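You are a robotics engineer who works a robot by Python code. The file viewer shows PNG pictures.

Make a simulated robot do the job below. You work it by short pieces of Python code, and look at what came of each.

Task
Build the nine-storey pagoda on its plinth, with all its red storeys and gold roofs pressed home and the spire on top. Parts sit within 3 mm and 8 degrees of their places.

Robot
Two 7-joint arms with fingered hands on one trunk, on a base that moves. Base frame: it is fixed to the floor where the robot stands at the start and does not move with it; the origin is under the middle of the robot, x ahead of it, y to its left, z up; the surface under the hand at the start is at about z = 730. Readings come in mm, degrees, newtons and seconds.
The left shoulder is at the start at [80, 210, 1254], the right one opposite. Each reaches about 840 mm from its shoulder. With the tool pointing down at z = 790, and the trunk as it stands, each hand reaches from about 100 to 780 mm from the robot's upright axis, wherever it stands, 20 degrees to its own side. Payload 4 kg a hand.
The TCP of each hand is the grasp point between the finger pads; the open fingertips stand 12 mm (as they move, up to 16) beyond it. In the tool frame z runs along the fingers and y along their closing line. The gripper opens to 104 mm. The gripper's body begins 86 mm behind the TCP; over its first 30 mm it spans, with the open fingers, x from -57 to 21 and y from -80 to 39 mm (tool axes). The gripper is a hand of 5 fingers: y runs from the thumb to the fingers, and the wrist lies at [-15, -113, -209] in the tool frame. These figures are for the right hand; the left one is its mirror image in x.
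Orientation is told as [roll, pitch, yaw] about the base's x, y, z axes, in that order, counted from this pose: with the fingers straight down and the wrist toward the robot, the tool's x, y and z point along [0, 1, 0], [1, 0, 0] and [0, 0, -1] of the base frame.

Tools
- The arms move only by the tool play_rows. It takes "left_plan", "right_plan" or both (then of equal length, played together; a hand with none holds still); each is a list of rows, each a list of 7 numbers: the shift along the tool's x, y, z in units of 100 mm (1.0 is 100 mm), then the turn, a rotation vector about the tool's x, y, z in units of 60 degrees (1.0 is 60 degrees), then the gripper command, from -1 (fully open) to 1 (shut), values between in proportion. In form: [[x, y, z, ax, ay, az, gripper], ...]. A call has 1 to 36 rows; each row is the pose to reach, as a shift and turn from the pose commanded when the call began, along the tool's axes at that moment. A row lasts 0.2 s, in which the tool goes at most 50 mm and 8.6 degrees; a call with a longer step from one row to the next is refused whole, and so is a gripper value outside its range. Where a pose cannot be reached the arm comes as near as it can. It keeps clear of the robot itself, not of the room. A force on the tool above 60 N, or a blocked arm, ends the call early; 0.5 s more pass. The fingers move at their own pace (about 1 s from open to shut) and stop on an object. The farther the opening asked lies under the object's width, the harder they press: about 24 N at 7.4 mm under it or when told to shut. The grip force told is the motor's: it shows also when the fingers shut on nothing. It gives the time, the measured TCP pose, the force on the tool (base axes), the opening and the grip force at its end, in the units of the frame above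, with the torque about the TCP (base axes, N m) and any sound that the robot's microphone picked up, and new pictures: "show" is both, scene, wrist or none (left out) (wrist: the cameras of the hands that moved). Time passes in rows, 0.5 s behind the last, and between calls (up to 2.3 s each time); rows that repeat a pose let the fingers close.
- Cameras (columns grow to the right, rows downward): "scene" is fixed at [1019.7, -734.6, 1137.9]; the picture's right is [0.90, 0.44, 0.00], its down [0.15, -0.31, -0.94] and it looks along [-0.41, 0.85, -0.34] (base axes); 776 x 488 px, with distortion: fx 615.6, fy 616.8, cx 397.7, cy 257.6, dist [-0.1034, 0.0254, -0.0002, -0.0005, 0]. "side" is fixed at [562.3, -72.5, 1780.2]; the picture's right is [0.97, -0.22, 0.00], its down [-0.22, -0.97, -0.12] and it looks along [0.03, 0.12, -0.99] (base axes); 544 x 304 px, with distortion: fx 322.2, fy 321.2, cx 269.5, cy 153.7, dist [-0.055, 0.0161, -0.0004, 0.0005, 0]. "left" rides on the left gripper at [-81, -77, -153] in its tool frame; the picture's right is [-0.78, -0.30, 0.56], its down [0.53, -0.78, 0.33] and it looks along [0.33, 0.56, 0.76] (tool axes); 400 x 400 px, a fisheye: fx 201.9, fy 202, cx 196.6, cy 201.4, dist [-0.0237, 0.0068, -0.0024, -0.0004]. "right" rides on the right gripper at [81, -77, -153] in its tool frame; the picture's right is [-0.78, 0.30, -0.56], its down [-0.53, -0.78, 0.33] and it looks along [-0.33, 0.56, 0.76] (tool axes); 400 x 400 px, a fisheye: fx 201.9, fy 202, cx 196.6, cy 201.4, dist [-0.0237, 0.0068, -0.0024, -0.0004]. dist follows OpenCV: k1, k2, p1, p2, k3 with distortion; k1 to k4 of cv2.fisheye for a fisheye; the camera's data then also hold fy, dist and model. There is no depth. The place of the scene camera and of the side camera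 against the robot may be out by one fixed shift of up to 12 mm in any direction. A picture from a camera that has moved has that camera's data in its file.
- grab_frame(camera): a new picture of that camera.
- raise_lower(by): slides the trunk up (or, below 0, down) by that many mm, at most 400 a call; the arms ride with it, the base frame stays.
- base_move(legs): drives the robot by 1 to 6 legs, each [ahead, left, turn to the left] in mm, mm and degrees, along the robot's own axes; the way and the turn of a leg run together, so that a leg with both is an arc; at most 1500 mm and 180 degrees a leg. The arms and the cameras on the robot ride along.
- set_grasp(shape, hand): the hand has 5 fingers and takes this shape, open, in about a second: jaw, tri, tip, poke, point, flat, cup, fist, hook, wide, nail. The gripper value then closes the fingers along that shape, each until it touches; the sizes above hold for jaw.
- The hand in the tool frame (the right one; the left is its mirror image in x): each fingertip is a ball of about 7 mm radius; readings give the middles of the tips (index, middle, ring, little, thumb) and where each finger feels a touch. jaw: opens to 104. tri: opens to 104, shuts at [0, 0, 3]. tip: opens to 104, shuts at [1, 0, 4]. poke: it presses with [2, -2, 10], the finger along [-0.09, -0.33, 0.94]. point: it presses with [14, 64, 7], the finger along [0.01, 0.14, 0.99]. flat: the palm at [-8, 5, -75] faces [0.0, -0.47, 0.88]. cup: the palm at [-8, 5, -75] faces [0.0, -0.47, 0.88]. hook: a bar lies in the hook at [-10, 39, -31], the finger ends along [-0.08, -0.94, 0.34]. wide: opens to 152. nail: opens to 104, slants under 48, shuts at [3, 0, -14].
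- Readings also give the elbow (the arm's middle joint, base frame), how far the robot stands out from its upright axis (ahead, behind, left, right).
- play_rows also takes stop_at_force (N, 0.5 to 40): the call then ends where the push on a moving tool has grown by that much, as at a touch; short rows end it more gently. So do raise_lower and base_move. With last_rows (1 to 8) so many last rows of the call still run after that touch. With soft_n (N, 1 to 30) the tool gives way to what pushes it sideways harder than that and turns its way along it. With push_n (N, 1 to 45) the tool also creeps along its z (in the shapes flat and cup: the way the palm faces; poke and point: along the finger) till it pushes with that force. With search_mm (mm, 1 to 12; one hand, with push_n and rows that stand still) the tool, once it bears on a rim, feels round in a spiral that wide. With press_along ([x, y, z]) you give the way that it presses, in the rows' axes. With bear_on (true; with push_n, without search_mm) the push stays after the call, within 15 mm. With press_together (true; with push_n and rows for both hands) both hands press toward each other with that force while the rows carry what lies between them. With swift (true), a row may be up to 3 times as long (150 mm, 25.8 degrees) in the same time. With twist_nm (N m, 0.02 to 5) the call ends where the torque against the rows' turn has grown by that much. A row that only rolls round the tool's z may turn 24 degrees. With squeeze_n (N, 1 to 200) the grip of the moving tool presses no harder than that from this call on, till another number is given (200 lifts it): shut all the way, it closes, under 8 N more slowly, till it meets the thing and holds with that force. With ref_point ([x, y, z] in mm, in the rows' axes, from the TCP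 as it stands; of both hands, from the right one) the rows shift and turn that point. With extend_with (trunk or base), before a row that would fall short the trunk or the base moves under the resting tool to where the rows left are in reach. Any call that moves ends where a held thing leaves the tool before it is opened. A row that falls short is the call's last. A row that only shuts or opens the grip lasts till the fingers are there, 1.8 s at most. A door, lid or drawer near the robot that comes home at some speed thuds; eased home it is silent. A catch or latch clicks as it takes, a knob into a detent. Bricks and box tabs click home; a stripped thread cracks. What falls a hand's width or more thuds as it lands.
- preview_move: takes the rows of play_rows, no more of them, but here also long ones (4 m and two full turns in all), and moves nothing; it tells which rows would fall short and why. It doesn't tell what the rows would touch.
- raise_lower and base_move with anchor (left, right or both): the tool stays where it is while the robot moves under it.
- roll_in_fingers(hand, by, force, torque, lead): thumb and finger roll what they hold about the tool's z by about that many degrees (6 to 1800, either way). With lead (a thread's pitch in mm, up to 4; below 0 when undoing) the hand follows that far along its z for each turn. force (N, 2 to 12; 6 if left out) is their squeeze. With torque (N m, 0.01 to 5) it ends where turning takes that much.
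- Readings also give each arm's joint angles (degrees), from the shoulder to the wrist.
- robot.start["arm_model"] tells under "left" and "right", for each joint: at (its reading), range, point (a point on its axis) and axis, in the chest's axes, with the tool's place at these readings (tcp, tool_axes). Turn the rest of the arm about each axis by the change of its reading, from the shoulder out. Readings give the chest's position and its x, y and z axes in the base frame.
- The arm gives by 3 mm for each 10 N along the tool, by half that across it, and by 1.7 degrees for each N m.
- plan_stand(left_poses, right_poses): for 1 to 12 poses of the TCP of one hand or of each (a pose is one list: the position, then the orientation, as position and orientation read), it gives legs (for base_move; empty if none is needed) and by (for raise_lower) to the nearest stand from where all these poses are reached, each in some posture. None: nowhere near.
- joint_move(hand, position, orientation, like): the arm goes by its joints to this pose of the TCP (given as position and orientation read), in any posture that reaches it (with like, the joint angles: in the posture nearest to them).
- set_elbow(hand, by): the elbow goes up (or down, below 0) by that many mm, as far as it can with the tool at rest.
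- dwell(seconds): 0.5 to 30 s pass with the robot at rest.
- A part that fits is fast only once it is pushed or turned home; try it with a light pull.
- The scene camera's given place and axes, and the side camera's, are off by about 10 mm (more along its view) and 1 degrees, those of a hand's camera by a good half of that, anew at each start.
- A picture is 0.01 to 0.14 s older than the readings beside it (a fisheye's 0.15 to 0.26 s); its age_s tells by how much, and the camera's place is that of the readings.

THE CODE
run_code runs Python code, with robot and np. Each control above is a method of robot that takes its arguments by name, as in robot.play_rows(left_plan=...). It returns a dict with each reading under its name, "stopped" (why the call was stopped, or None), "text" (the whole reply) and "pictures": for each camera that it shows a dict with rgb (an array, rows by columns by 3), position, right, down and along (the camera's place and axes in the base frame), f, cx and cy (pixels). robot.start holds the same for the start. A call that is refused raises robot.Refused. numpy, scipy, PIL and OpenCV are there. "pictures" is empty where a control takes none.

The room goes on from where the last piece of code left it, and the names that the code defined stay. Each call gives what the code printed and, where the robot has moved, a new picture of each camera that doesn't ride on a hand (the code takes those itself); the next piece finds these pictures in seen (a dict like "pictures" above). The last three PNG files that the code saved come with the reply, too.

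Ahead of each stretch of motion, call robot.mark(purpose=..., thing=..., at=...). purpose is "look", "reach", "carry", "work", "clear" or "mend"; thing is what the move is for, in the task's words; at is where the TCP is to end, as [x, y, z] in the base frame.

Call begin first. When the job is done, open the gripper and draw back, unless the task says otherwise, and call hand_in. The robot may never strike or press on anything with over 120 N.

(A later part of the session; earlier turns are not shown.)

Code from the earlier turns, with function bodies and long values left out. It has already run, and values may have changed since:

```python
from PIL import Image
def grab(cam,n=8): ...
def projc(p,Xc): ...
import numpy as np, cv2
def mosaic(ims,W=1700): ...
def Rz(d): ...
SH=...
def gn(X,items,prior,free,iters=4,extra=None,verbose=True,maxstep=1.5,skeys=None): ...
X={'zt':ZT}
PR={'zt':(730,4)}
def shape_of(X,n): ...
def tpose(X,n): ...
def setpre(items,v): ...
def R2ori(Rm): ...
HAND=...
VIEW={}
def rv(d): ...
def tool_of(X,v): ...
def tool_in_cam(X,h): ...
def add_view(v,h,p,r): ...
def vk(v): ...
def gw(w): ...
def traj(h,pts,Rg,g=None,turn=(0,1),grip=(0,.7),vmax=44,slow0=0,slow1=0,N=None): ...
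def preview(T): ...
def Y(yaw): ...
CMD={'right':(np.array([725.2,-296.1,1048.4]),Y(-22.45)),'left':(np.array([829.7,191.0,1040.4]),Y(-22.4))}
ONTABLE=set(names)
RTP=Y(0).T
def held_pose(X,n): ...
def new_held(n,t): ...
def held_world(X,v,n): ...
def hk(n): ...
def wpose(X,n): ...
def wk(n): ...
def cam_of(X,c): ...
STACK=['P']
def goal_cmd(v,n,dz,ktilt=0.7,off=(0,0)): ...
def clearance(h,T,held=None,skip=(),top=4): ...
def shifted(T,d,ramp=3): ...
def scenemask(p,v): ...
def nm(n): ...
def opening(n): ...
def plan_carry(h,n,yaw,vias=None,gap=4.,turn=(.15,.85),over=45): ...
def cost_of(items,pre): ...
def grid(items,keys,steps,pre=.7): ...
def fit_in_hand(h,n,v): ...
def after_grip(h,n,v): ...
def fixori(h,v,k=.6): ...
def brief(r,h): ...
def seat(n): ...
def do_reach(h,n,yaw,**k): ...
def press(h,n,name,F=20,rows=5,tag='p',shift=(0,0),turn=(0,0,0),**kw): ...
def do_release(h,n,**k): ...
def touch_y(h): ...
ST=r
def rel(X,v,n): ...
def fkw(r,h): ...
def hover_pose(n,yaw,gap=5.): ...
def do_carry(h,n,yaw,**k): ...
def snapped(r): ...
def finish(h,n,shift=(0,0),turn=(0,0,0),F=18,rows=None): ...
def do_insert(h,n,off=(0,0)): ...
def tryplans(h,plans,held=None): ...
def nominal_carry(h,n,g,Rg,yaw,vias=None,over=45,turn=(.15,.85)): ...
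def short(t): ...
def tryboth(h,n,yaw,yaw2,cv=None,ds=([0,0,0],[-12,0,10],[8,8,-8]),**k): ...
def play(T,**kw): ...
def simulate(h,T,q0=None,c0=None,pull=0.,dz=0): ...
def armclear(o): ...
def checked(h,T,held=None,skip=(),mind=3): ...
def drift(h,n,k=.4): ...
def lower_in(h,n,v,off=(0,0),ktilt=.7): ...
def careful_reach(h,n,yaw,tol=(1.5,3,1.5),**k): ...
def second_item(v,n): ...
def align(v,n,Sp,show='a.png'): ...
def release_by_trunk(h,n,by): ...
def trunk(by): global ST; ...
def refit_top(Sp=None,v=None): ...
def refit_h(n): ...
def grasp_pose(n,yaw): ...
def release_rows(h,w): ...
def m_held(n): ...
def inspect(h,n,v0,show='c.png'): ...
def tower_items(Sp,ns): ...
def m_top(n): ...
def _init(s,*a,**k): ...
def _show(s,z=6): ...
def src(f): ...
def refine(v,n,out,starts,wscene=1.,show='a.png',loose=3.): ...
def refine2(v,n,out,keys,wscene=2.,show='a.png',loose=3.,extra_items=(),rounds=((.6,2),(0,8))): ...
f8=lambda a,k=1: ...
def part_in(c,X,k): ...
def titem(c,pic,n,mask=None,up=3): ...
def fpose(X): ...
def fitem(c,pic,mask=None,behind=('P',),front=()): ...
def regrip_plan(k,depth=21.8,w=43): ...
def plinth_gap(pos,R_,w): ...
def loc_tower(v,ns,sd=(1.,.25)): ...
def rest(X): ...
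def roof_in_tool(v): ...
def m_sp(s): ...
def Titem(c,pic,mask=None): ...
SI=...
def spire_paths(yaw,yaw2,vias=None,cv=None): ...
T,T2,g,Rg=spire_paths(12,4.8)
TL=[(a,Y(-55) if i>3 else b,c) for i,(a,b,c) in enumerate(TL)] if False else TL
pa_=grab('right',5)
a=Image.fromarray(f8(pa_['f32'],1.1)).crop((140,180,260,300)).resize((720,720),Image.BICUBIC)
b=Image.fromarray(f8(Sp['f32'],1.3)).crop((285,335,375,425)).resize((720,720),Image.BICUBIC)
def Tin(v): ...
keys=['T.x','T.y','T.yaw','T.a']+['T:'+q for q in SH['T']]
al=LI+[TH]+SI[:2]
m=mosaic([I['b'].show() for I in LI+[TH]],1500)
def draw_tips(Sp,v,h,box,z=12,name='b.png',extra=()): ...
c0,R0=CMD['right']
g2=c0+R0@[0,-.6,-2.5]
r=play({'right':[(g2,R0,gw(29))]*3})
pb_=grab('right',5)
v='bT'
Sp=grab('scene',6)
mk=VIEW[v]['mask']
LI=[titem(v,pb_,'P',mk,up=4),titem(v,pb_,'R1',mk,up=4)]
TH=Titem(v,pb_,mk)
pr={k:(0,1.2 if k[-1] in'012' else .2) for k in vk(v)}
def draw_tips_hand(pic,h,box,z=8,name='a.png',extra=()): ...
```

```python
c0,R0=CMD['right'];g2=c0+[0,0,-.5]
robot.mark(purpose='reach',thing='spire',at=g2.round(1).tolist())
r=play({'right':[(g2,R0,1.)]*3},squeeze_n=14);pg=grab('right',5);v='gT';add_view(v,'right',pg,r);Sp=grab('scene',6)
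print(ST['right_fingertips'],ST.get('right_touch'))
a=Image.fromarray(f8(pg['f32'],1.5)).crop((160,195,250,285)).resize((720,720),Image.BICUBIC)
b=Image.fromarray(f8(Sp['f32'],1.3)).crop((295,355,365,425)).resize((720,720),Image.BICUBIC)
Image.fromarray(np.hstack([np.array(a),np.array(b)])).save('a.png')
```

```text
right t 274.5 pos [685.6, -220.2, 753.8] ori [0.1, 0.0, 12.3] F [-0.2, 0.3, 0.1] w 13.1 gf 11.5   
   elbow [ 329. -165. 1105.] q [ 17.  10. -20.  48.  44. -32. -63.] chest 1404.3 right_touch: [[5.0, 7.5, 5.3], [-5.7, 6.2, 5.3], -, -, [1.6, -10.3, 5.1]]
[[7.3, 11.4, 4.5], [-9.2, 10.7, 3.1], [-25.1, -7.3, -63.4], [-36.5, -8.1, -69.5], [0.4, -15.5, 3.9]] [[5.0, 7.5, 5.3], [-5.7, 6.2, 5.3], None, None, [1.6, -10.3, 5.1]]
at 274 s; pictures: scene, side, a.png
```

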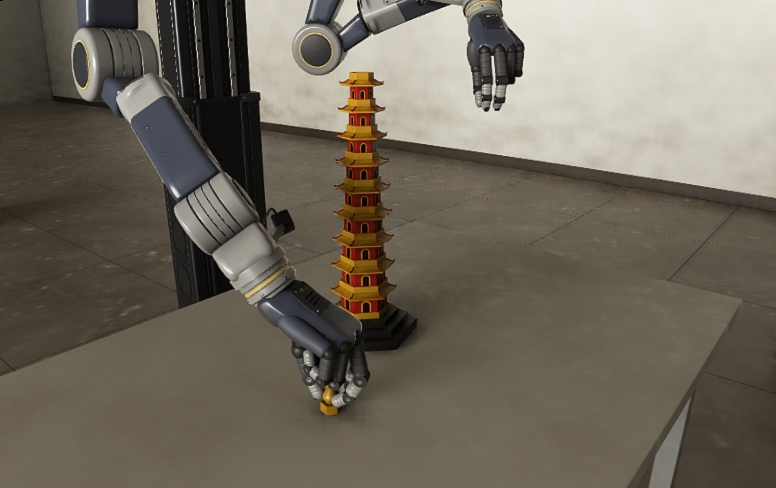

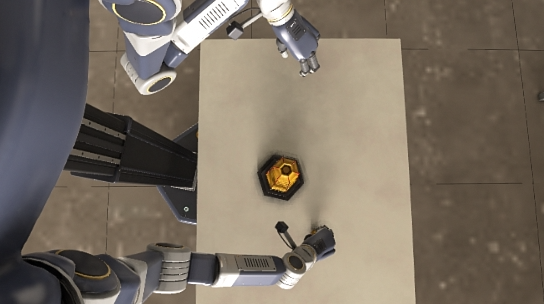

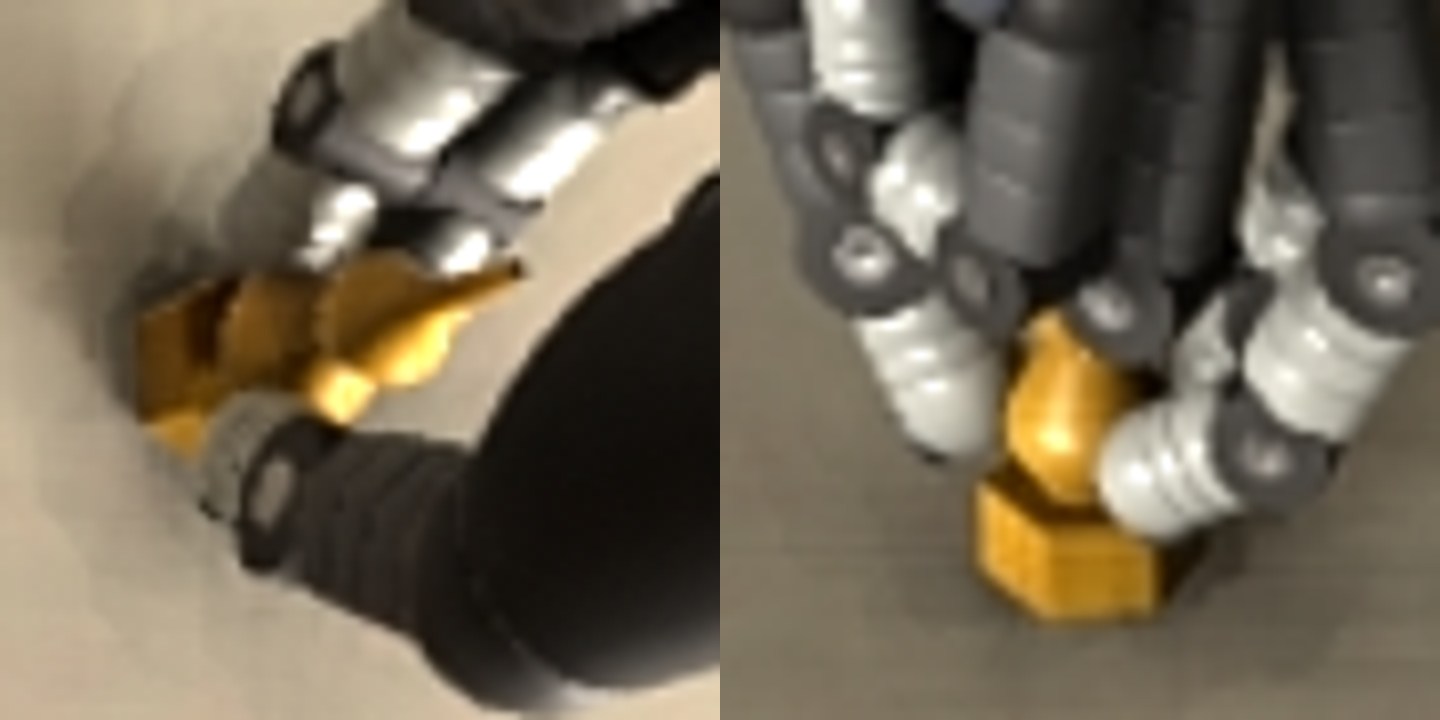

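```python
_mh_prev=m_held
def m_held(n): return m_sp if n=='T' else _mh_prev(n)
def sp_mask(v):
    """hand mask for the spire: everything that is not gold and not close to it stays as the hand mask says"""
    pic=VIEW[v]['p'];f=pic['f32'];gold=((f[...,0]-f[...,2])>.45*f[...,0])&(f[...,0]>25)
    return gold
def T_items(v,Sp):
    def fh(X):
        Rc,tc=tool_in_cam(X,'right');R_,t_=held_pose(X,'T');return Rc@R_,Rc@t_+tc,shape_of(X,'T')
    def fs(X):
        Rc,tc=cam_of(X,'scene');R_,t_=held_world(X,v,'T');return Rc@R_,Rc@t_+tc,shape_of(X,'T')
    return dict(p=VIEW[v]['p'],c=v,n='T',kind='T',mesh=m_sp,mask=VIEW[v]['mask'],f=fh,pre=0),dict(p=Sp,c='scene',n='T',kind='T',mesh=m_sp,mask=scenemask(Sp,v),f=fs,pre=0)
v='gT';mk=VIEW[v]['mask'];LI=[titem(v,pg,'P',mk,up=4),titem(v,pg,'R1',mk,up=4)]
for k,k0 in zip(vk(v),vk('bT')): X[k]=X[k0]
pr={k:(0,1.2 if k[-1] in'012' else .2) for k in vk(v)}
t,Rt=tool_of(X,v);new_held('T',Rt.T@(tpose(X,'T')[1]-t)+[0,-1,0]);print([X[k] for k in hk('T')])
Ih,Is=T_items(v,Sp);pr.update({k:(X[k],2.5 if k[-1] in'012' else 4) for k in hk('T')})
for pre,it in((1.,3),(.5,3),(0,4)):
    setpre(LI+[Ih,Is],pre);gn(X,LI+[Ih,Is],pr,vk(v)+hk('T'),iters=it,verbose=False);print(np.array([X[k] for k in hk('T')]),np.array([X[k] for k in vk(v)]),held_world(X,v,'T')[1])
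m=mosaic([Ih['b'].show(),Is['b'].show()],900);Image.fromarray(m).resize((2*m.shape[1],2*m.shape[0]),Image.BICUBIC).save('a.png')
print(mk.dtype,mk.shape)
```

```text
[0.023888095357702248, 0.16412219946366124, 25.022807168388894, 0.0, 0.0, 0.0]
[ 0.01  0.3  25.21 -0.01  0.34 -1.44] [-0.1  -0.89 -1.91  0.4   0.07 -0.16] [ 684.97 -219.97  730.63]
[ 0.01  0.52 25.72  0.57  0.67 -1.33] [-0.2  -0.94 -2.49  0.39  0.03 -0.23] [ 685.16 -220.05  730.69]
[ 0.23  0.37 25.72  0.97  1.77 -0.71] [-0.14 -1.12 -2.36  0.31  0.07 -0.16] [ 684.81 -219.81  730.56]
uint8 (400, 400)
at 274 s; pictures: a.png
```

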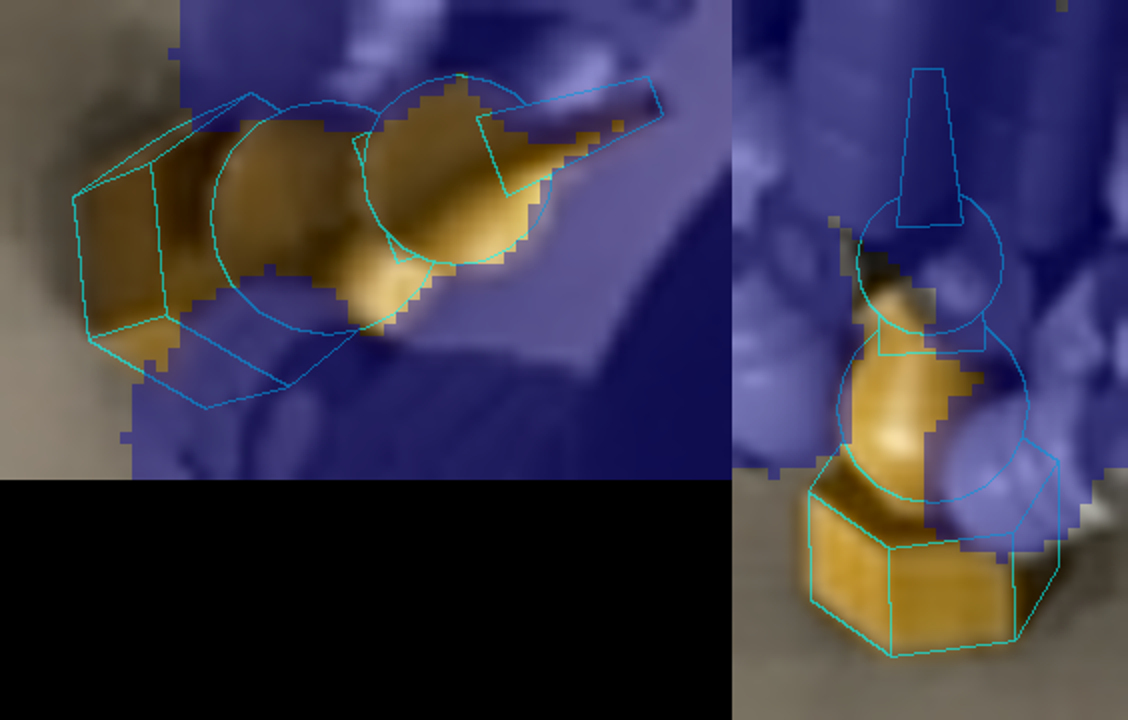

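```python
c0,R0=CMD['right'];H0={k:X[k] for k in hk('T')}
robot.mark(purpose='carry',thing='spire',at=(c0+[0,0,14]).round(1).tolist())
r=play({'right':[(c0+[0,0,z],R0,1.) for z in(5,14,14)]});pl=grab('right',5);v='lT';add_view(v,'right',pl,r);Sp=grab('scene',6)
print(ST['right_fingertips'],ST.get('right_touch'))
mk=VIEW[v]['mask'];LI=[titem(v,pl,'P',mk,up=4),titem(v,pl,'R1',mk,up=4)]
for k,k0 in zip(vk(v),vk('bT')): X[k]=X[k0]
pr={k:(0,1.2 if k[-1] in'012' else .2) for k in vk(v)}
Ih,Is=T_items(v,Sp);pr.update({k:(X[k],1.5 if k[-1] in'012' else 4) for k in hk('T')})
for pre,it in((1.,3),(.5,3),(0,4)):
    setpre(LI+[Ih,Is],pre);gn(X,LI+[Ih,Is],pr,vk(v)+hk('T'),iters=it,verbose=False);print(np.array([X[k] for k in hk('T')]),np.array([X[k] for k in vk(v)]),held_world(X,v,'T')[1])
cr=lambda q:np.array(Image.fromarray(f8(q['f32'],1.5)).crop((165,205,240,265)).resize((750,600),Image.BICUBIC))
Image.fromarray(np.hstack([cr(pg),cr(pl)])).save('a.png')
```

```text
right t 275.3 pos [685.3, -219.5, 768.0] ori [0.1, 0.0, 12.3] F [-0.1, -0.4, -1.0] w 13.2 gf 11.2   
   elbow [ 323. -159. 1107.] q [ 18.   9. -20.  53.  40. -35. -60.] chest 1404.3 right_touch: [[4.8, 8.8, 5.9], [-6.2, 6.9, 4.8], -, -, [1.5, -9.0, 4.8]]
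[[7.3, 11.4, 4.5], [-9.2, 10.7, 3.1], [-25.3, -3.9, -65.5], [-36.3, -5.1, -70.3], [1.2, -13.5, 2.7]] [[4.8, 8.8, 5.9], [-6.2, 6.9, 4.8], None, None, [1.5, -9.0, 4.8]]
[ 0.55  0.76 23.94  0.49 -1.39 -3.65] [-0.25 -0.12 -0.4   0.26 -0.11 -0.14] [ 685.39 -219.13  745.  ]
[ 0.37  0.73 24.14  0.16 -1.36 -3.89] [-0.16  0.02 -0.56  0.35 -0.15 -0.19] [ 685.49 -219.22  744.96]
[ 0.26  0.92 24.45 -0.37 -1.33 -3.6 ] [ 0.01 -0.21 -0.58  0.27 -0.24 -0.1 ] [ 685.48 -219.2   744.67]
at 275 s; pictures: scene, side, a.png
```

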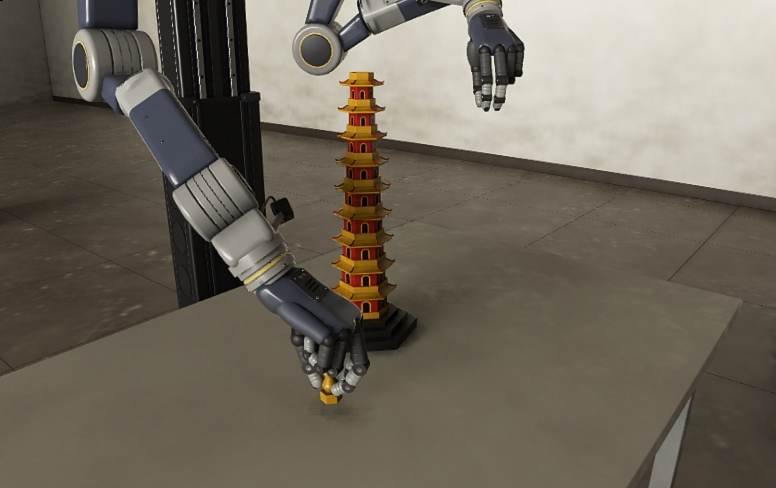

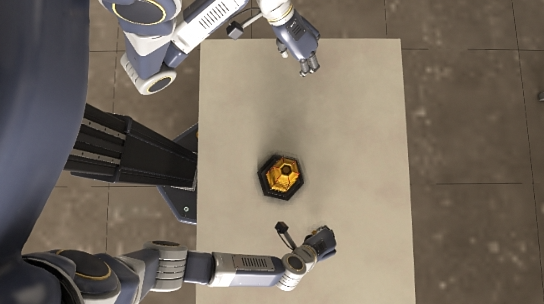

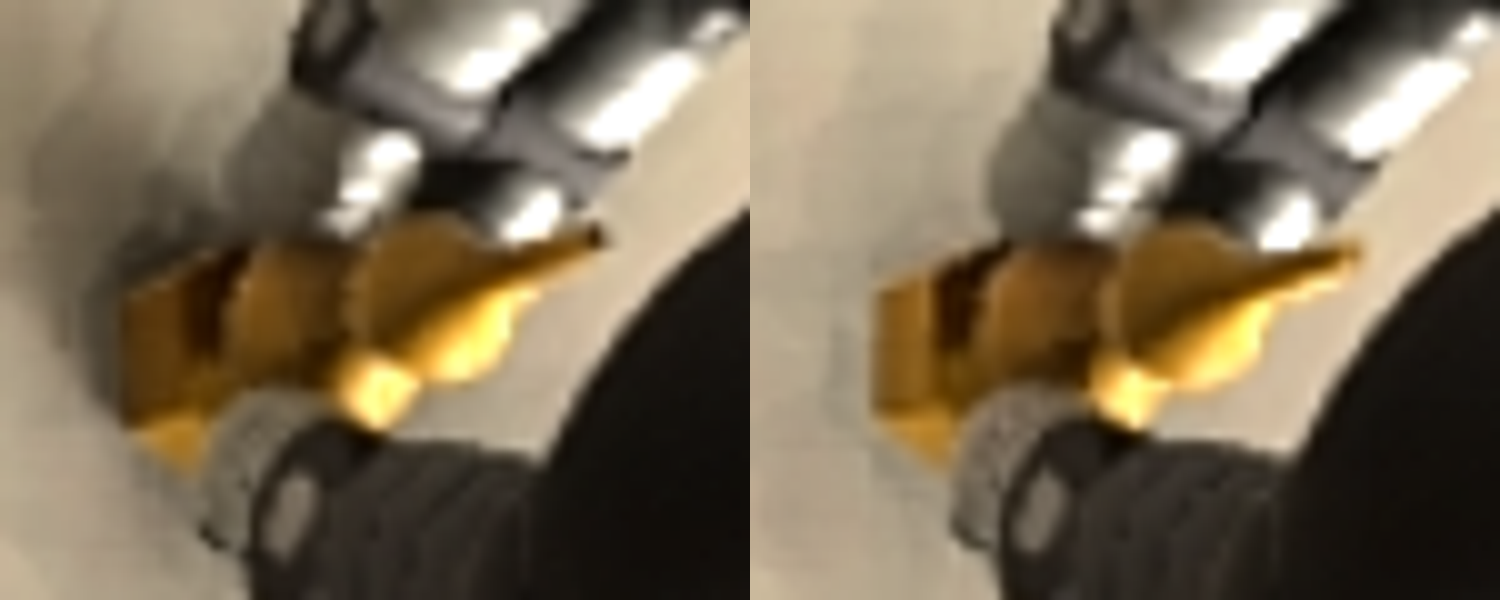

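```python
ONTABLE.discard('T');HAND['T']='right'
Rq,tq=wpose(X,'R9');Rp,tp=held_pose(X,'T');d=[X[k] for k in hk('T')]
Rt=Rz(X['WR9.yaw'])@(RTP@rv([.6*d[3],.6*d[4],d[5]])).T
tp_=tq+[0,0,seat('T')[0]+6]-Rt@tp-np.array([.8,.8,.5]);print(tp_,R2ori(Rt))
c0=CMD['right'][0]
T=traj('right',[np.array(q,float) for q in(c0+[0,0,110],[672,-170,1040],[640,-75,1148])]+[tp_+[0,0,28],tp_],Rt,turn=(.15,.85),slow0=0,slow1=1)
pv=[short(preview({'right':shifted(T,d_)})) for d_ in([0,0,0],[-12,0,10],[8,8,-8])];o=simulate('right',T)
cl=clearance('right',T[:-2],'T');print(len(T),pv,cl,clearance('right',T,'T')[:1],armclear(o),o[-1][0].round());print(np.array([t[0] for t in T]).round(0).tolist())
assert all(q=='ok' for q in pv) and cl[0][1][0]>12
robot.mark(purpose='carry',thing='spire',at=(tp_-[0,0,16]).round(1).tolist())
r=play({'right':T+T[-1:]*3});ph=grab('right',6);add_view('hT','right',ph,r);Sp=grab('scene',8)
print(ST['right_fingertips'],ST.get('right_touch'))
a=Image.fromarray(f8(ph['f32'],1.2)).crop((140,190,250,300)).resize((770,770),Image.BICUBIC)
b=Image.fromarray(f8(Sp['f32'],1.1)).crop((325,30,395,100)).resize((770,770),Image.BICUBIC)
Image.fromarray(np.hstack([np.array(a),np.array(b)])).save('a.png')
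```

```text
[ 616.7   -22.25 1125.75] [0.25 0.79 8.44]
13 ['ok', 'ok', 'ok'] [('tower', (24.8, 11, 'part')), ('plinth', (117.1, 1, 'sph0')), ('other hand', (199.8, 11, ''))] [('tower', (5.4, 13, 'part'))] 130 [  -8.   12.  -40.  127.   -3. -102.   17.]
[[684.0, -220.0, 788.0], [684.0, -218.0, 828.0], [682.0, -212.0, 871.0], [680.0, -204.0, 912.0], [677.0, -193.0, 953.0], [673.0, -178.0, 993.0], [668.0, -160.0, 1031.0], [661.0, -138.0, 1067.0], [652.0, -113.0, 1100.0], [641.0, -83.0, 1128.0], [627.0, -47.0, 1146.0], [617.0, -24.0, 1136.0], [617.0, -22.0, 1126.0]]
right t 278.6 pos [615.1, -22.2, 1128.6] ori [0.5, 1.0, 8.8] F [-0.5, 0.9, -0.8] w 12.1 gf 13.7   
   elbow [ 345. -160. 1105.] q [  -6.   11.  -41.  128.   -2. -102.   16.] chest 1405.4 right_touch: [[5.8, 8.8, 5.4], [-5.7, 8.2, 5.4], -, -, [0.6, -8.5, 5.3]]
[[8.9, 11.2, 3.3], [-8.0, 10.9, 4.2], [-25.3, -3.9, -65.5], [-36.3, -5.1, -70.3], [1.1, -13.5, 2.0]] [[5.8, 8.8, 5.4], [-5.7, 8.2, 5.4], None, None, [0.6, -8.5, 5.3]]
at 279 s; pictures: scene, side, a.png
```

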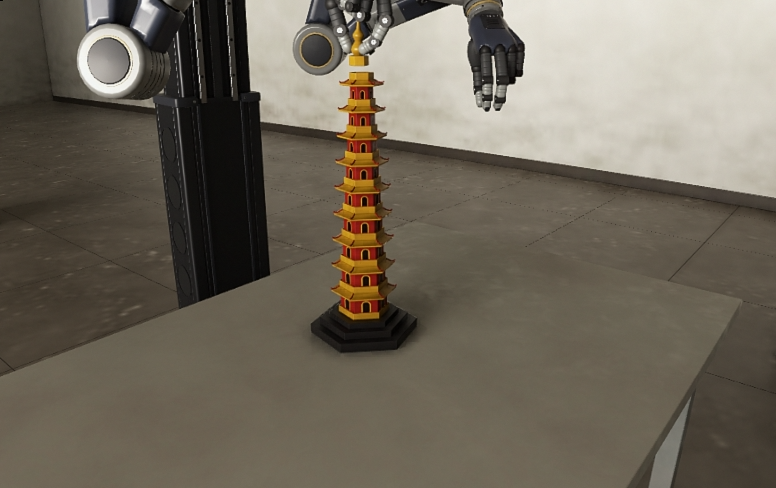

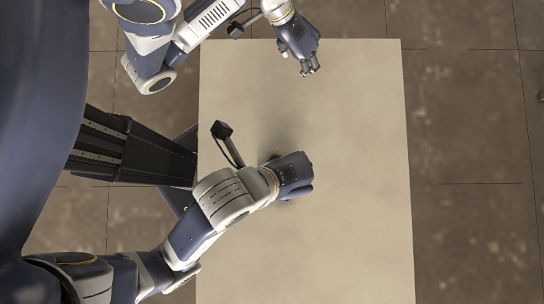

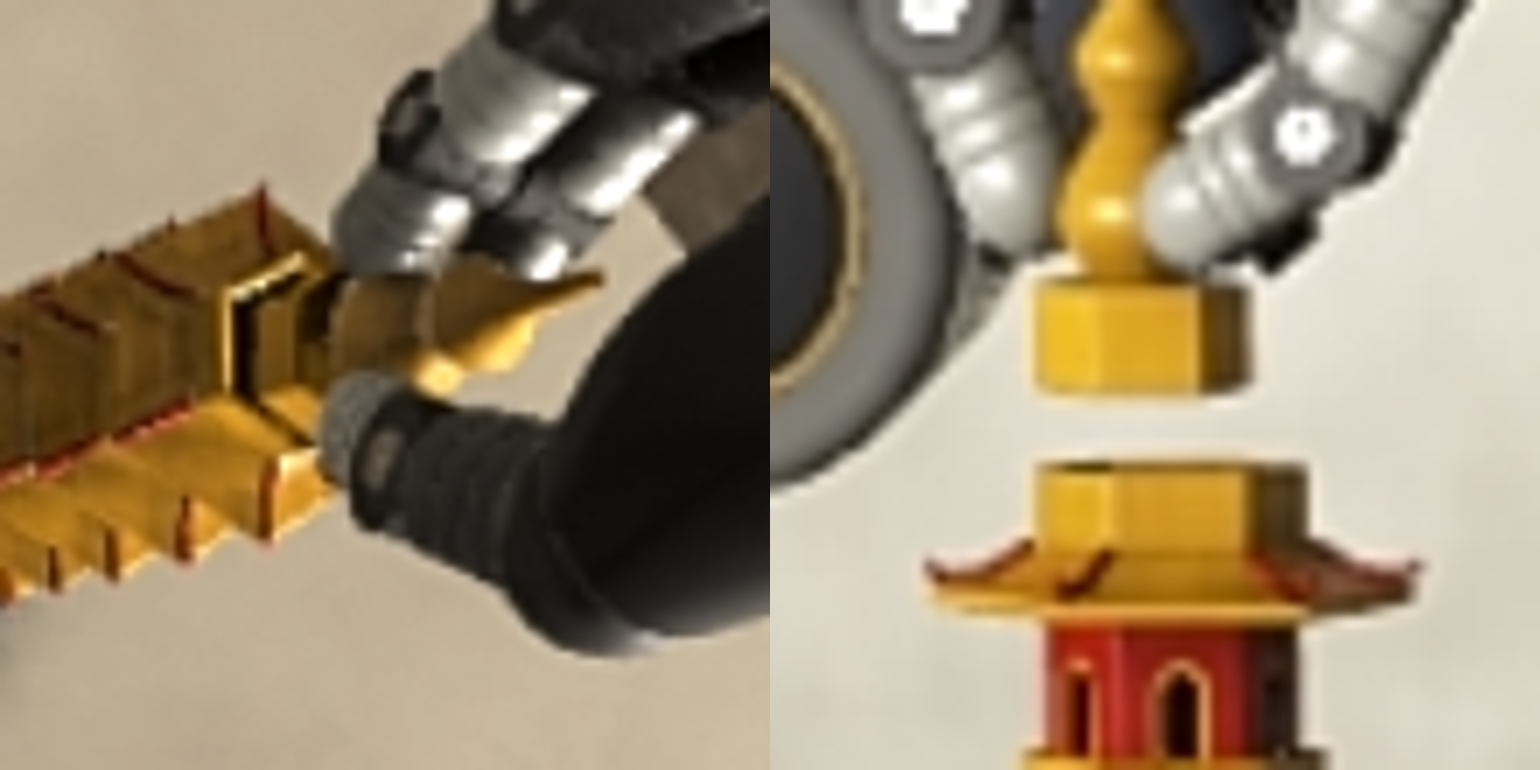

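```python
def held_in(c,X,v):
    Rc,tc=cam_of(X,c);R_,t_=held_world(X,v,'T');return Rc@R_,Rc@t_+tc
def open_mask(mask,pic,c,v,keep_out):
    """free the pixels round the spike and the upper bulb, apart from those of the given fingertip discs"""
    m=mask.copy();free=np.zeros_like(m);R_,t_=held_in(c,X,v)
    for z,r_ in[(37,8.2),(43,5),(47,4.3),(51,4),(55,3.6),(58,3.4),(30,5.5)]:
        q=R_@[0,0,z]+t_;u=np.ravel(projc(pic,q[None]));cv2.circle(free,tuple(u.round().astype(int).tolist()),int(round(r_*pic['f']/np.linalg.norm(q))),1,-1)
    m[free>0]=0
    return m
def spire_align(v,Sp,sunk=0.,show='a.png',tight=False):
    pic=VIEW[v]['p'];mk=VIEW[v]['mask'];sm_=scenemask(Sp,v)
    mesh=m_sp if sunk<=0 else (lambda s:[(l,(np.c_[q[:,:2],np.maximum(q[:,2],sunk)] if isinstance(q,np.ndarray) else q)) for l,q in m_sp(s)])
    out=[]
    for c,pc,m in((v,pic,mk),('scene',Sp,sm_)):
        out.append(dict(p=pc,c=c,n='T',kind='T',mesh=mesh,mask=open_mask(m,pc,c,v,None),f=lambda X,c=c:(*held_in(c,X,v),shape_of(X,'T')),
                 ctx=lambda X,c=c:([part_in(c,X,k) for k in STACK[-5:]],[]),pre=0))
        for n in(['R9','R8'] if c==v else ['R9']):
            i=STACK.index(n)
            out.append(dict(p=pc,c=c,n=n,kind='R',mesh=m_top(n),mask=m,f=lambda X,c=c,n=n:(*part_in(c,X,n)[:2],shape_of(X,n)),
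                 ctx=lambda X,c=c,i=i:([part_in(c,X,k) for k in STACK[i-4:i]],[part_in(c,X,k) for k in STACK[i+1:]]+[(*held_in(c,X,v),mesh(shape_of(X,'T')))]),pre=0))
    fr=vk(v)+hk('T')+wk('R9');pr=dict(PR);pr.update({k:(0,1.5 if k[-1] in'012' else .2) for k in vk(v)})
    pr.update({k:(X[k],1. if k[-1] in'012' else 3.) for k in hk('T')})
    for I in out:
        if I['c']=='scene': I['w']=1.5
    for pre,it in((1.2,4),(.6,3),(0,5)):
        setpre(out,pre);gn(X,out,pr,fr,iters=it,verbose=False);print(pre,np.round([I['b'].cost/I['b'].cost0 for I in out],2),*rel(X,v,'T'),np.array([X[k] for k in hk('T')]))
    print('tcp',tool_of(X,v)[0],R2ori(tool_of(X,v)[1]),'cmd',CMD['right'][0],R2ori(CMD['right'][1]),'top',np.array([X[k] for k in wk('R9')]))
    Image.fromarray(mosaic([I['b'].show() for I in out],1500)).save(show);return out
out=spire_align('hT',Sp)
```

```text
1.2 [0.8  0.36 0.54 0.2  0.07] [-3.09 -0.95 29.28] [-1.64 -1.41  0.7 ] [ 0.05  1.35 24.65 -2.24 -2.21 -3.52]
0.6 [0.8  0.46 0.65 0.29 0.13] [-3.39 -0.54 29.22] [-1.28 -1.26  1.26] [ 0.11  1.42 25.12 -1.81 -2.09 -3.06]
0 [0.82 0.56 0.75 0.37 0.22] [-3.59 -0.04 29.24] [-0.55 -1.    0.77] [ 0.66  1.17 24.93 -0.96 -1.97 -3.62]
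tcp [ 614.14  -22.09 1128.48] [0.33 1.03 8.94] cmd [ 616.37  -24.54 1127.39] [0.25 0.79 8.44] top [ 618.33  -21.15 1074.3     4.55]
at 279 s; pictures: a.png
```

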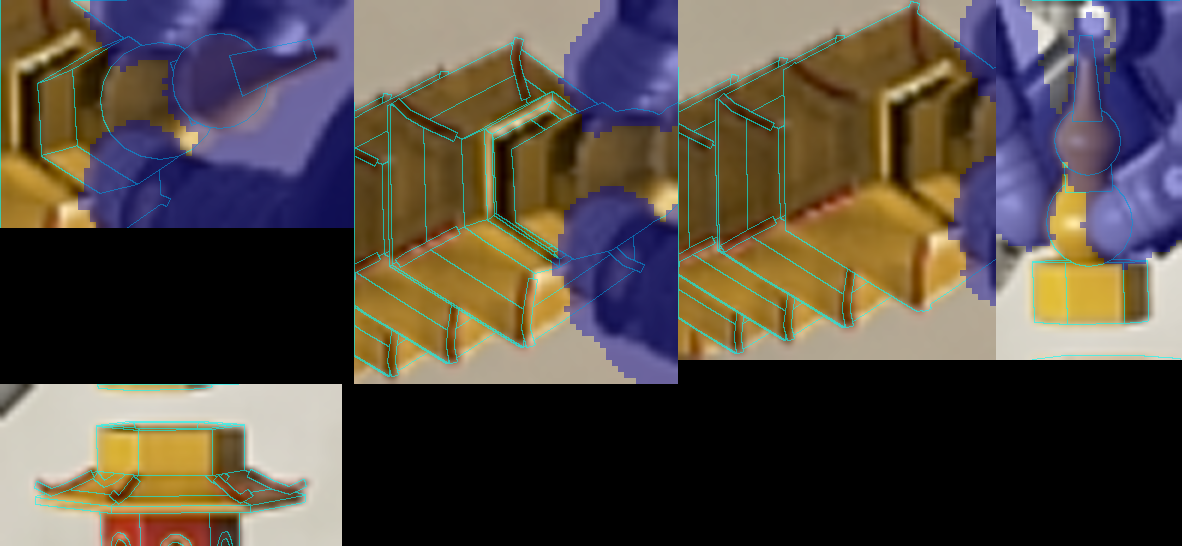

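```python
def open_mask(mask,pic,c,v,keep_out):
    m=mask.copy();free=np.zeros_like(m);R_,t_=held_in(c,X,v)
    for z,r_ in[(37,8.5),(43,5.2),(47,4.6),(51,4.4),(55,4.2),(58,4.2),(30,5.5)]:
        q=R_@[0,0,z]+t_;u=np.ravel(projc(pic,q[None]));cv2.circle(free,tuple(u.round().astype(int).tolist()),int(round(r_*pic['f']/np.linalg.norm(q))),1,-1)
    f=pic['f32'];lum=f.mean(2);grey=(f[...,0]-f[...,2])<.1*f[...,0]
    bad=cv2.dilate((grey&(lum>120)).astype(np.uint8),np.ones((3,3),np.uint8)) if c==v else np.zeros_like(m)
    m[(free>0)&(bad==0)]=1
    return m
out=spire_align('hT',Sp)
m=mosaic([out[0]['b'].show(),out[3]['b'].show()],900);Image.fromarray(m).resize((3*m.shape[1],3*m.shape[0]),Image.BICUBIC).save('b.png')
```

```text
1.2 [0.81 0.36 0.54 0.28 0.07] [-3.51 -0.17 29.4 ] [ 0.32 -0.81  0.79] [ 0.72  1.17 24.79 -0.19 -1.85 -3.46]
0.6 [0.82 0.46 0.65 0.38 0.13] [-3.47 -0.08 29.22] [-0.19 -1.13  1.17] [ 0.56  1.3  24.97 -0.68 -2.17 -3.13]
0 [0.84 0.56 0.76 0.46 0.21] [-3.53  0.09 29.06] [ 0.03 -1.05  0.83] [ 0.93  1.08 24.64 -0.37 -2.09 -3.48]
tcp [ 614.35  -22.16 1128.04] [0.31 1.04 8.89] cmd [ 616.37  -24.54 1127.39] [0.25 0.79 8.44] top [ 618.34  -21.11 1074.33    4.58]
at 279 s; pictures: a.png, b.png
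```

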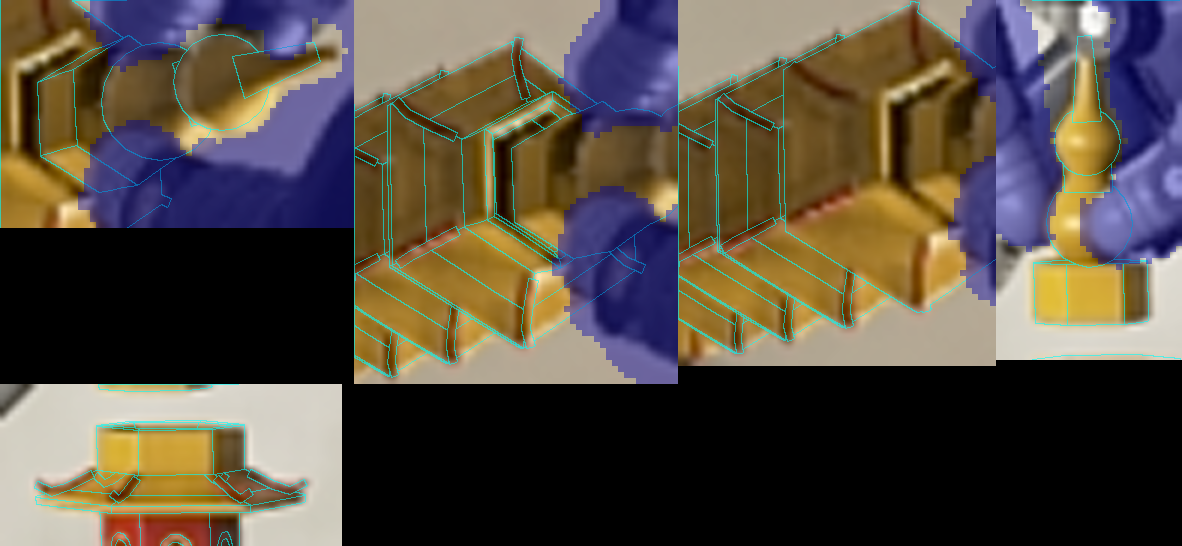

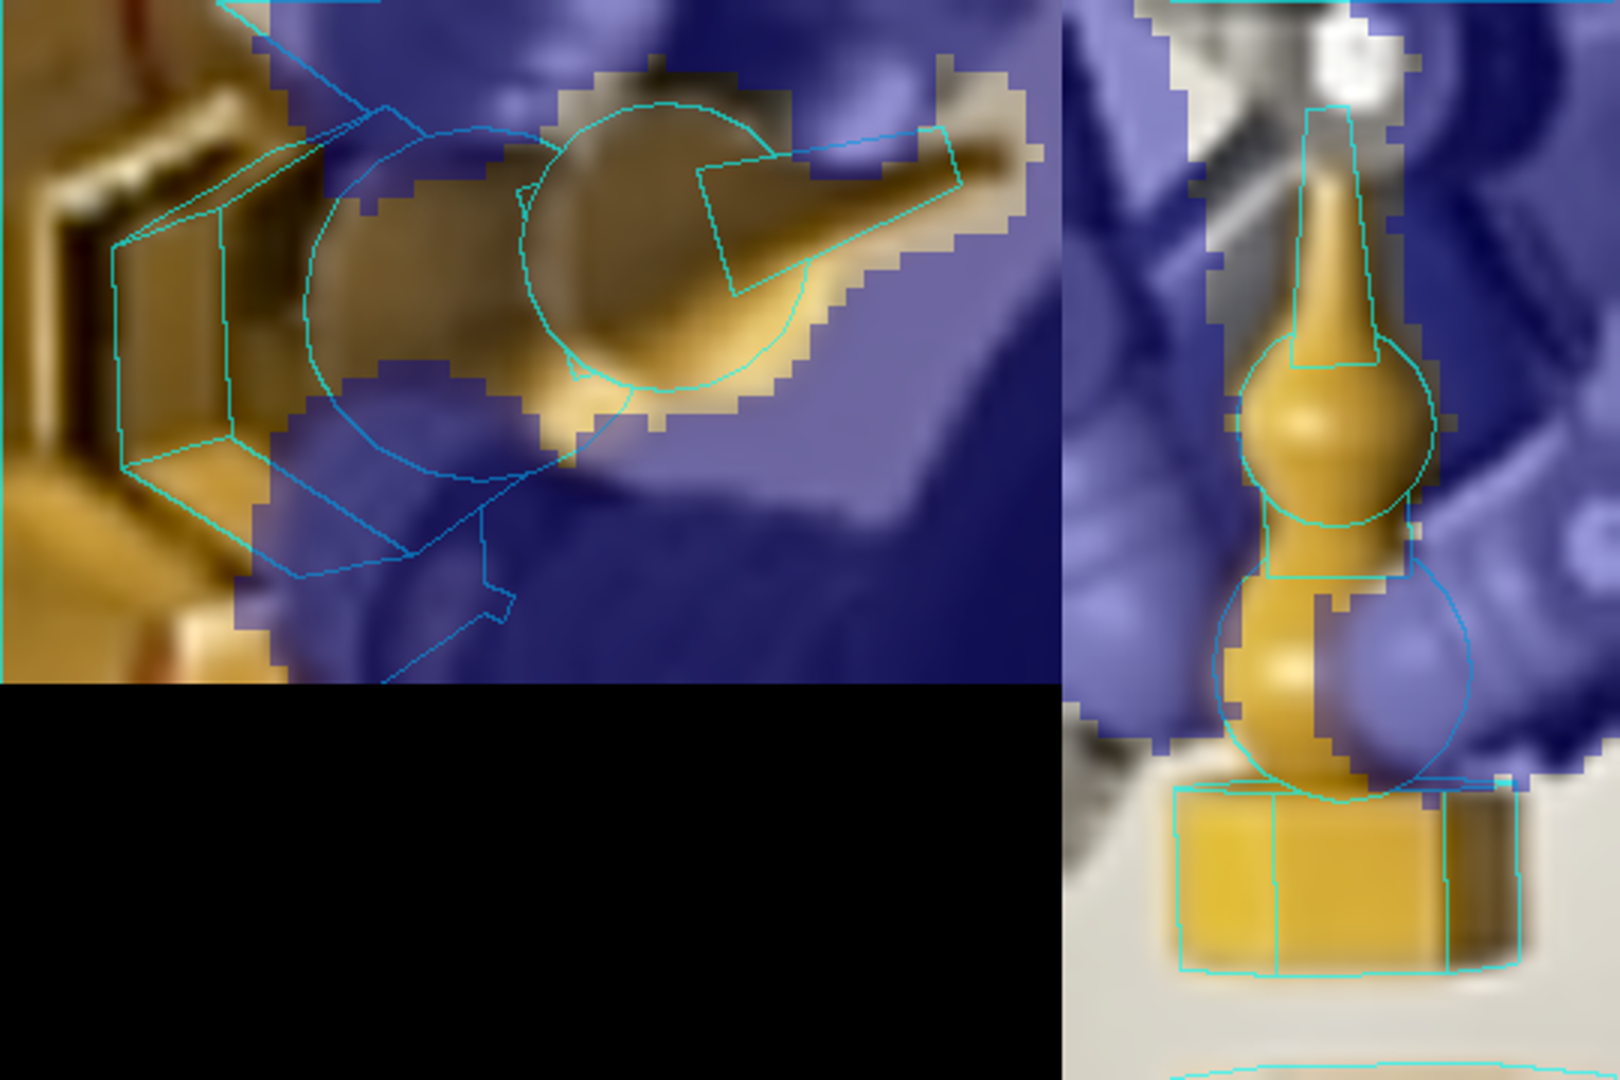

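```python
rim,home=seat('T')
pa,Ra=goal_cmd('hT','T',rim+2.2,ktilt=.5,off=(-.7,.5))
Q=rv([-.5,0,0]);tb=held_world(X,'hT','T')[1]-tool_of(X,'hT')[0];pa=pa+tb-Q@tb;Ra=Q@Ra
robot.mark(purpose='carry',thing='spire',at=(pa-[0,0,9]).round(1).tolist())
r=play({'right':[(pa+[0,0,1.5],Ra,1.),(pa,Ra,1.),(pa,Ra,1.)]});ph2=grab('right',6);add_view('iT','right',ph2,r);Sp=grab('scene',8)
for k,k0 in zip(vk('iT'),vk('hT')): X[k]=X[k0]
out=spire_align('iT',Sp)
a=Image.fromarray(f8(ph2['f32'],1.4)).crop((160,205,230,275)).resize((770,770),Image.BICUBIC)
b=Image.fromarray(f8(Sp['f32'],1.1)).crop((335,45,385,95)).resize((770,770),Image.BICUBIC)
Image.fromarray(np.hstack([np.array(a),np.array(b)])).save('b.png')
```

```text
right t 279.5 pos [619.4, -24.3, 1123.5] ori [0.4, 1.5, 7.8] F [0.3, 0.1, 0.5] w 12.1 gf 14.2   
   elbow [ 344. -164. 1107.] q [  -6.   12.  -41.  127.   -3. -102.   17.] chest 1405.4 right_touch: [[6.2, 8.4, 5.2], [-5.5, 7.4, 5.2], -, -, [1.1, -9.1, 5.2]]
1.2 [0.76 0.35 0.58 0.36 0.13] [ 0.96 -1.04 24.89] [-0.08 -0.49 -0.64] [ 0.55  1.16 24.98 -0.41 -1.97 -3.81]
0.6 [0.78 0.46 0.68 0.48 0.2 ] [ 0.94 -1.15 24.37] [-0.6  -0.59 -0.44] [ 0.63  0.77 24.72 -0.86 -2.08 -3.7 ]
0 [0.81 0.57 0.77 0.58 0.29] [ 0.82 -1.1  24.13] [-0.76 -0.6  -1.2 ] [ 0.64  0.7  24.93 -0.94 -2.08 -4.45]
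tcp [ 619.17  -22.92 1123.31] [0.18 1.56 7.85] cmd [ 619.31  -23.74 1122.11] [-0.19  1.38  7.6 ] top [ 618.27  -21.11 1074.25    4.6 ]
at 279 s; pictures: scene, side, a.png, b.png
```

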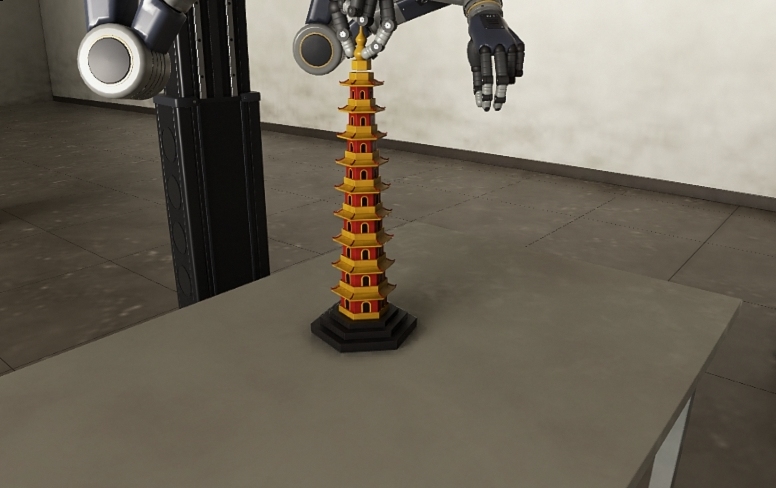

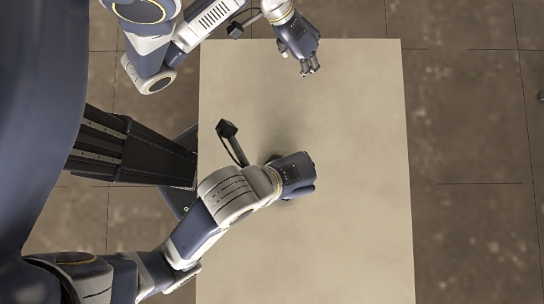

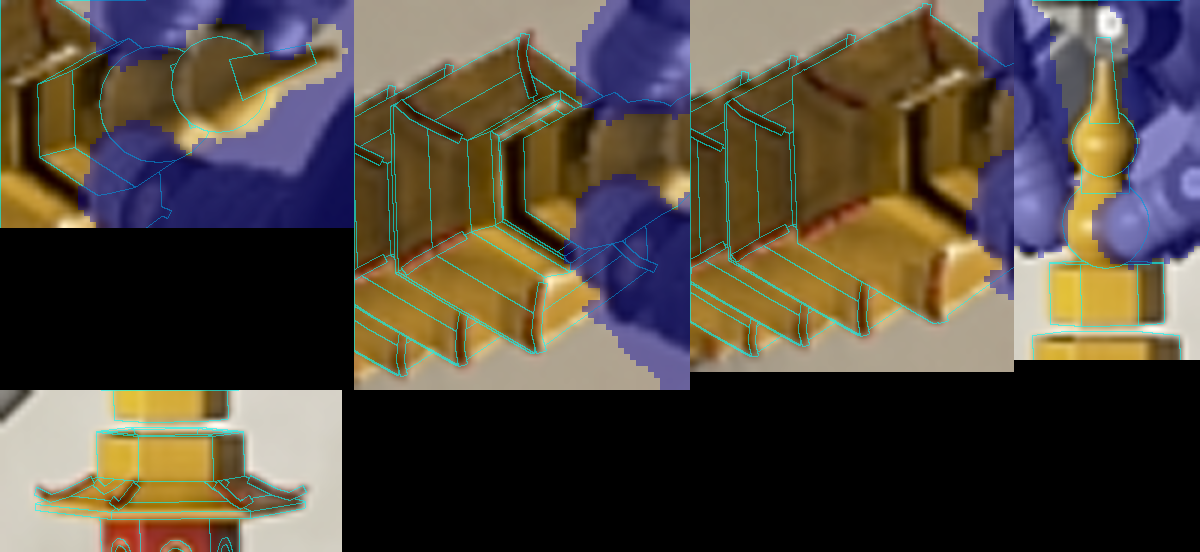

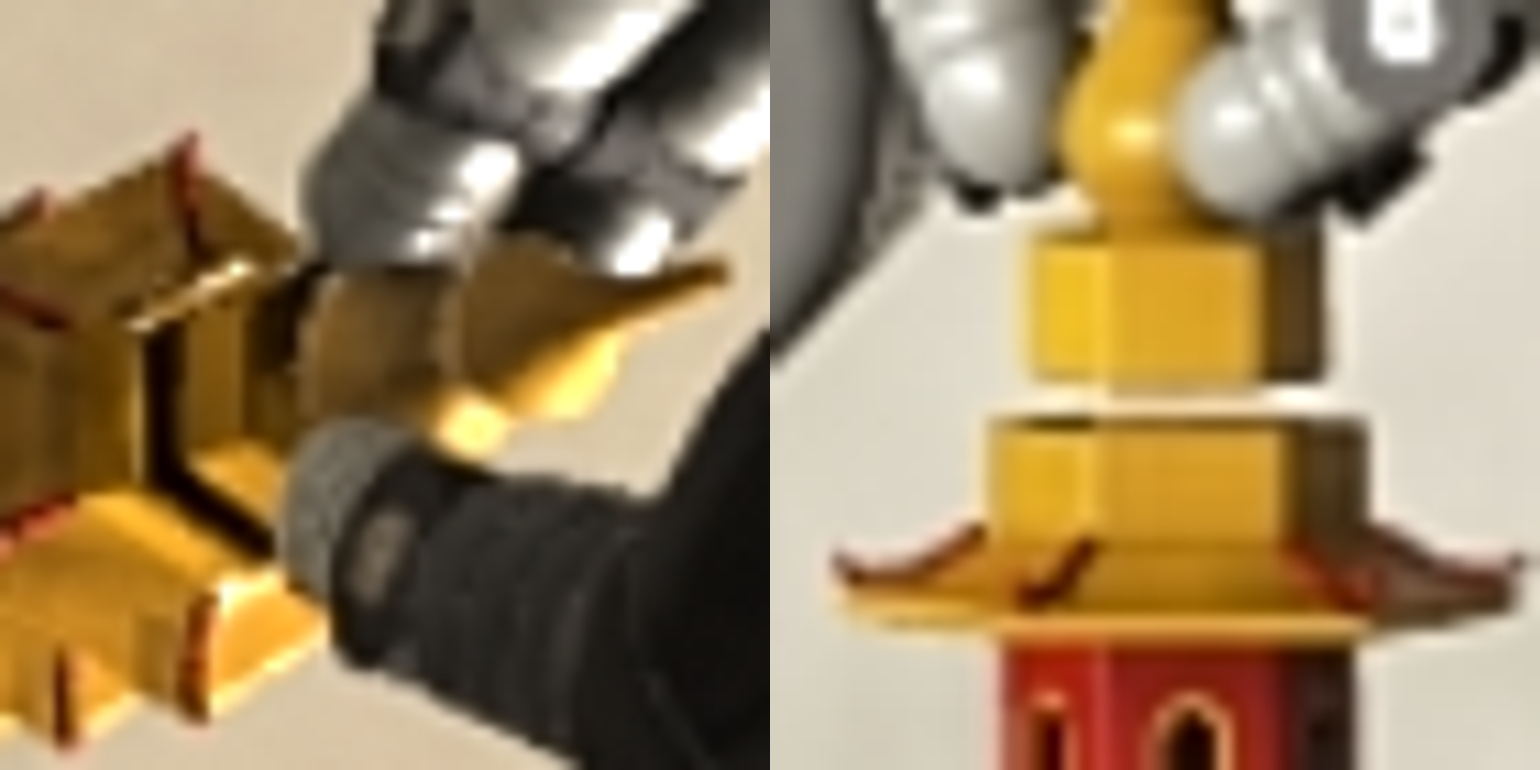

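```python
pa,Ra=goal_cmd('iT','T',rim,ktilt=.3,off=(-.15,.15))
robot.mark(purpose='carry',thing='spire',at=(pa-[0,0,6]).round(1).tolist())
r=play({'right':[(pa+[0,0,z],Ra,1.) for z in(1.8,0,-3,-6,-6)]},stop_at_force=4)
ph3=grab('right',6);add_view('jT','right',ph3,r);Sp=grab('scene',8)
for k,k0 in zip(vk('jT'),vk('iT')): X[k]=X[k0]
dep=rim-rel(X,'jT','T')[0][2];print('depth by reading',dep)
out=spire_align('jT',Sp,sunk=max(0,dep))
a=Image.fromarray(f8(ph3['f32'],1.4)).crop((160,205,230,275)).resize((770,770),Image.BICUBIC)
b=Image.fromarray(f8(Sp['f32'],1.1)).crop((330,35,390,95)).resize((770,770),Image.BICUBIC)
Image.fromarray(np.hstack([np.array(a),np.array(b)])).save('b.png')
```

```text
right t 280.9 pos [619.7, -23.4, 1112.9] ori [0.4, 1.5, 8.7] F [-0.3, 0.9, 0.3] w 12.1 gf 14.2   
   elbow [ 338. -162. 1109.] q [ -6.  10. -41. 126.  -3. -99.  15.] chest 1405.4 right_touch: [[5.7, 8.0, 5.4], [-6.2, 8.4, 5.2], -, -, [1.2, -8.6, 5.0]]
depth by reading 7.163831286498279
1.2 [0.74 0.4  0.49 0.51 0.26] [ 0.58  0.44 14.44] [1.77 1.01 0.42] [ 1.39  1.12 25.38  1.63 -0.77 -3.57]
0.6 [0.82 0.54 0.62 0.6  0.37] [ 0.62  0.75 14.18] [1.58 0.62 0.96] [ 1.45  1.37 25.4   1.49 -1.21 -3.08]
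0 [0.88 0.63 0.72 0.69 0.46] [ 0.79  0.59 14.09] [ 0.45 -0.01  0.77] [ 1.03  1.44 25.06  0.35 -1.68 -3.13]
tcp [ 618.95  -21.8  1113.45] [0.13 1.61 8.7 ] cmd [ 618.69  -22.78 1113.36] [0.06 1.52 8.8 ] top [ 618.71  -21.2  1074.28    4.79]
at 281 s; pictures: scene, side, a.png, b.png
```

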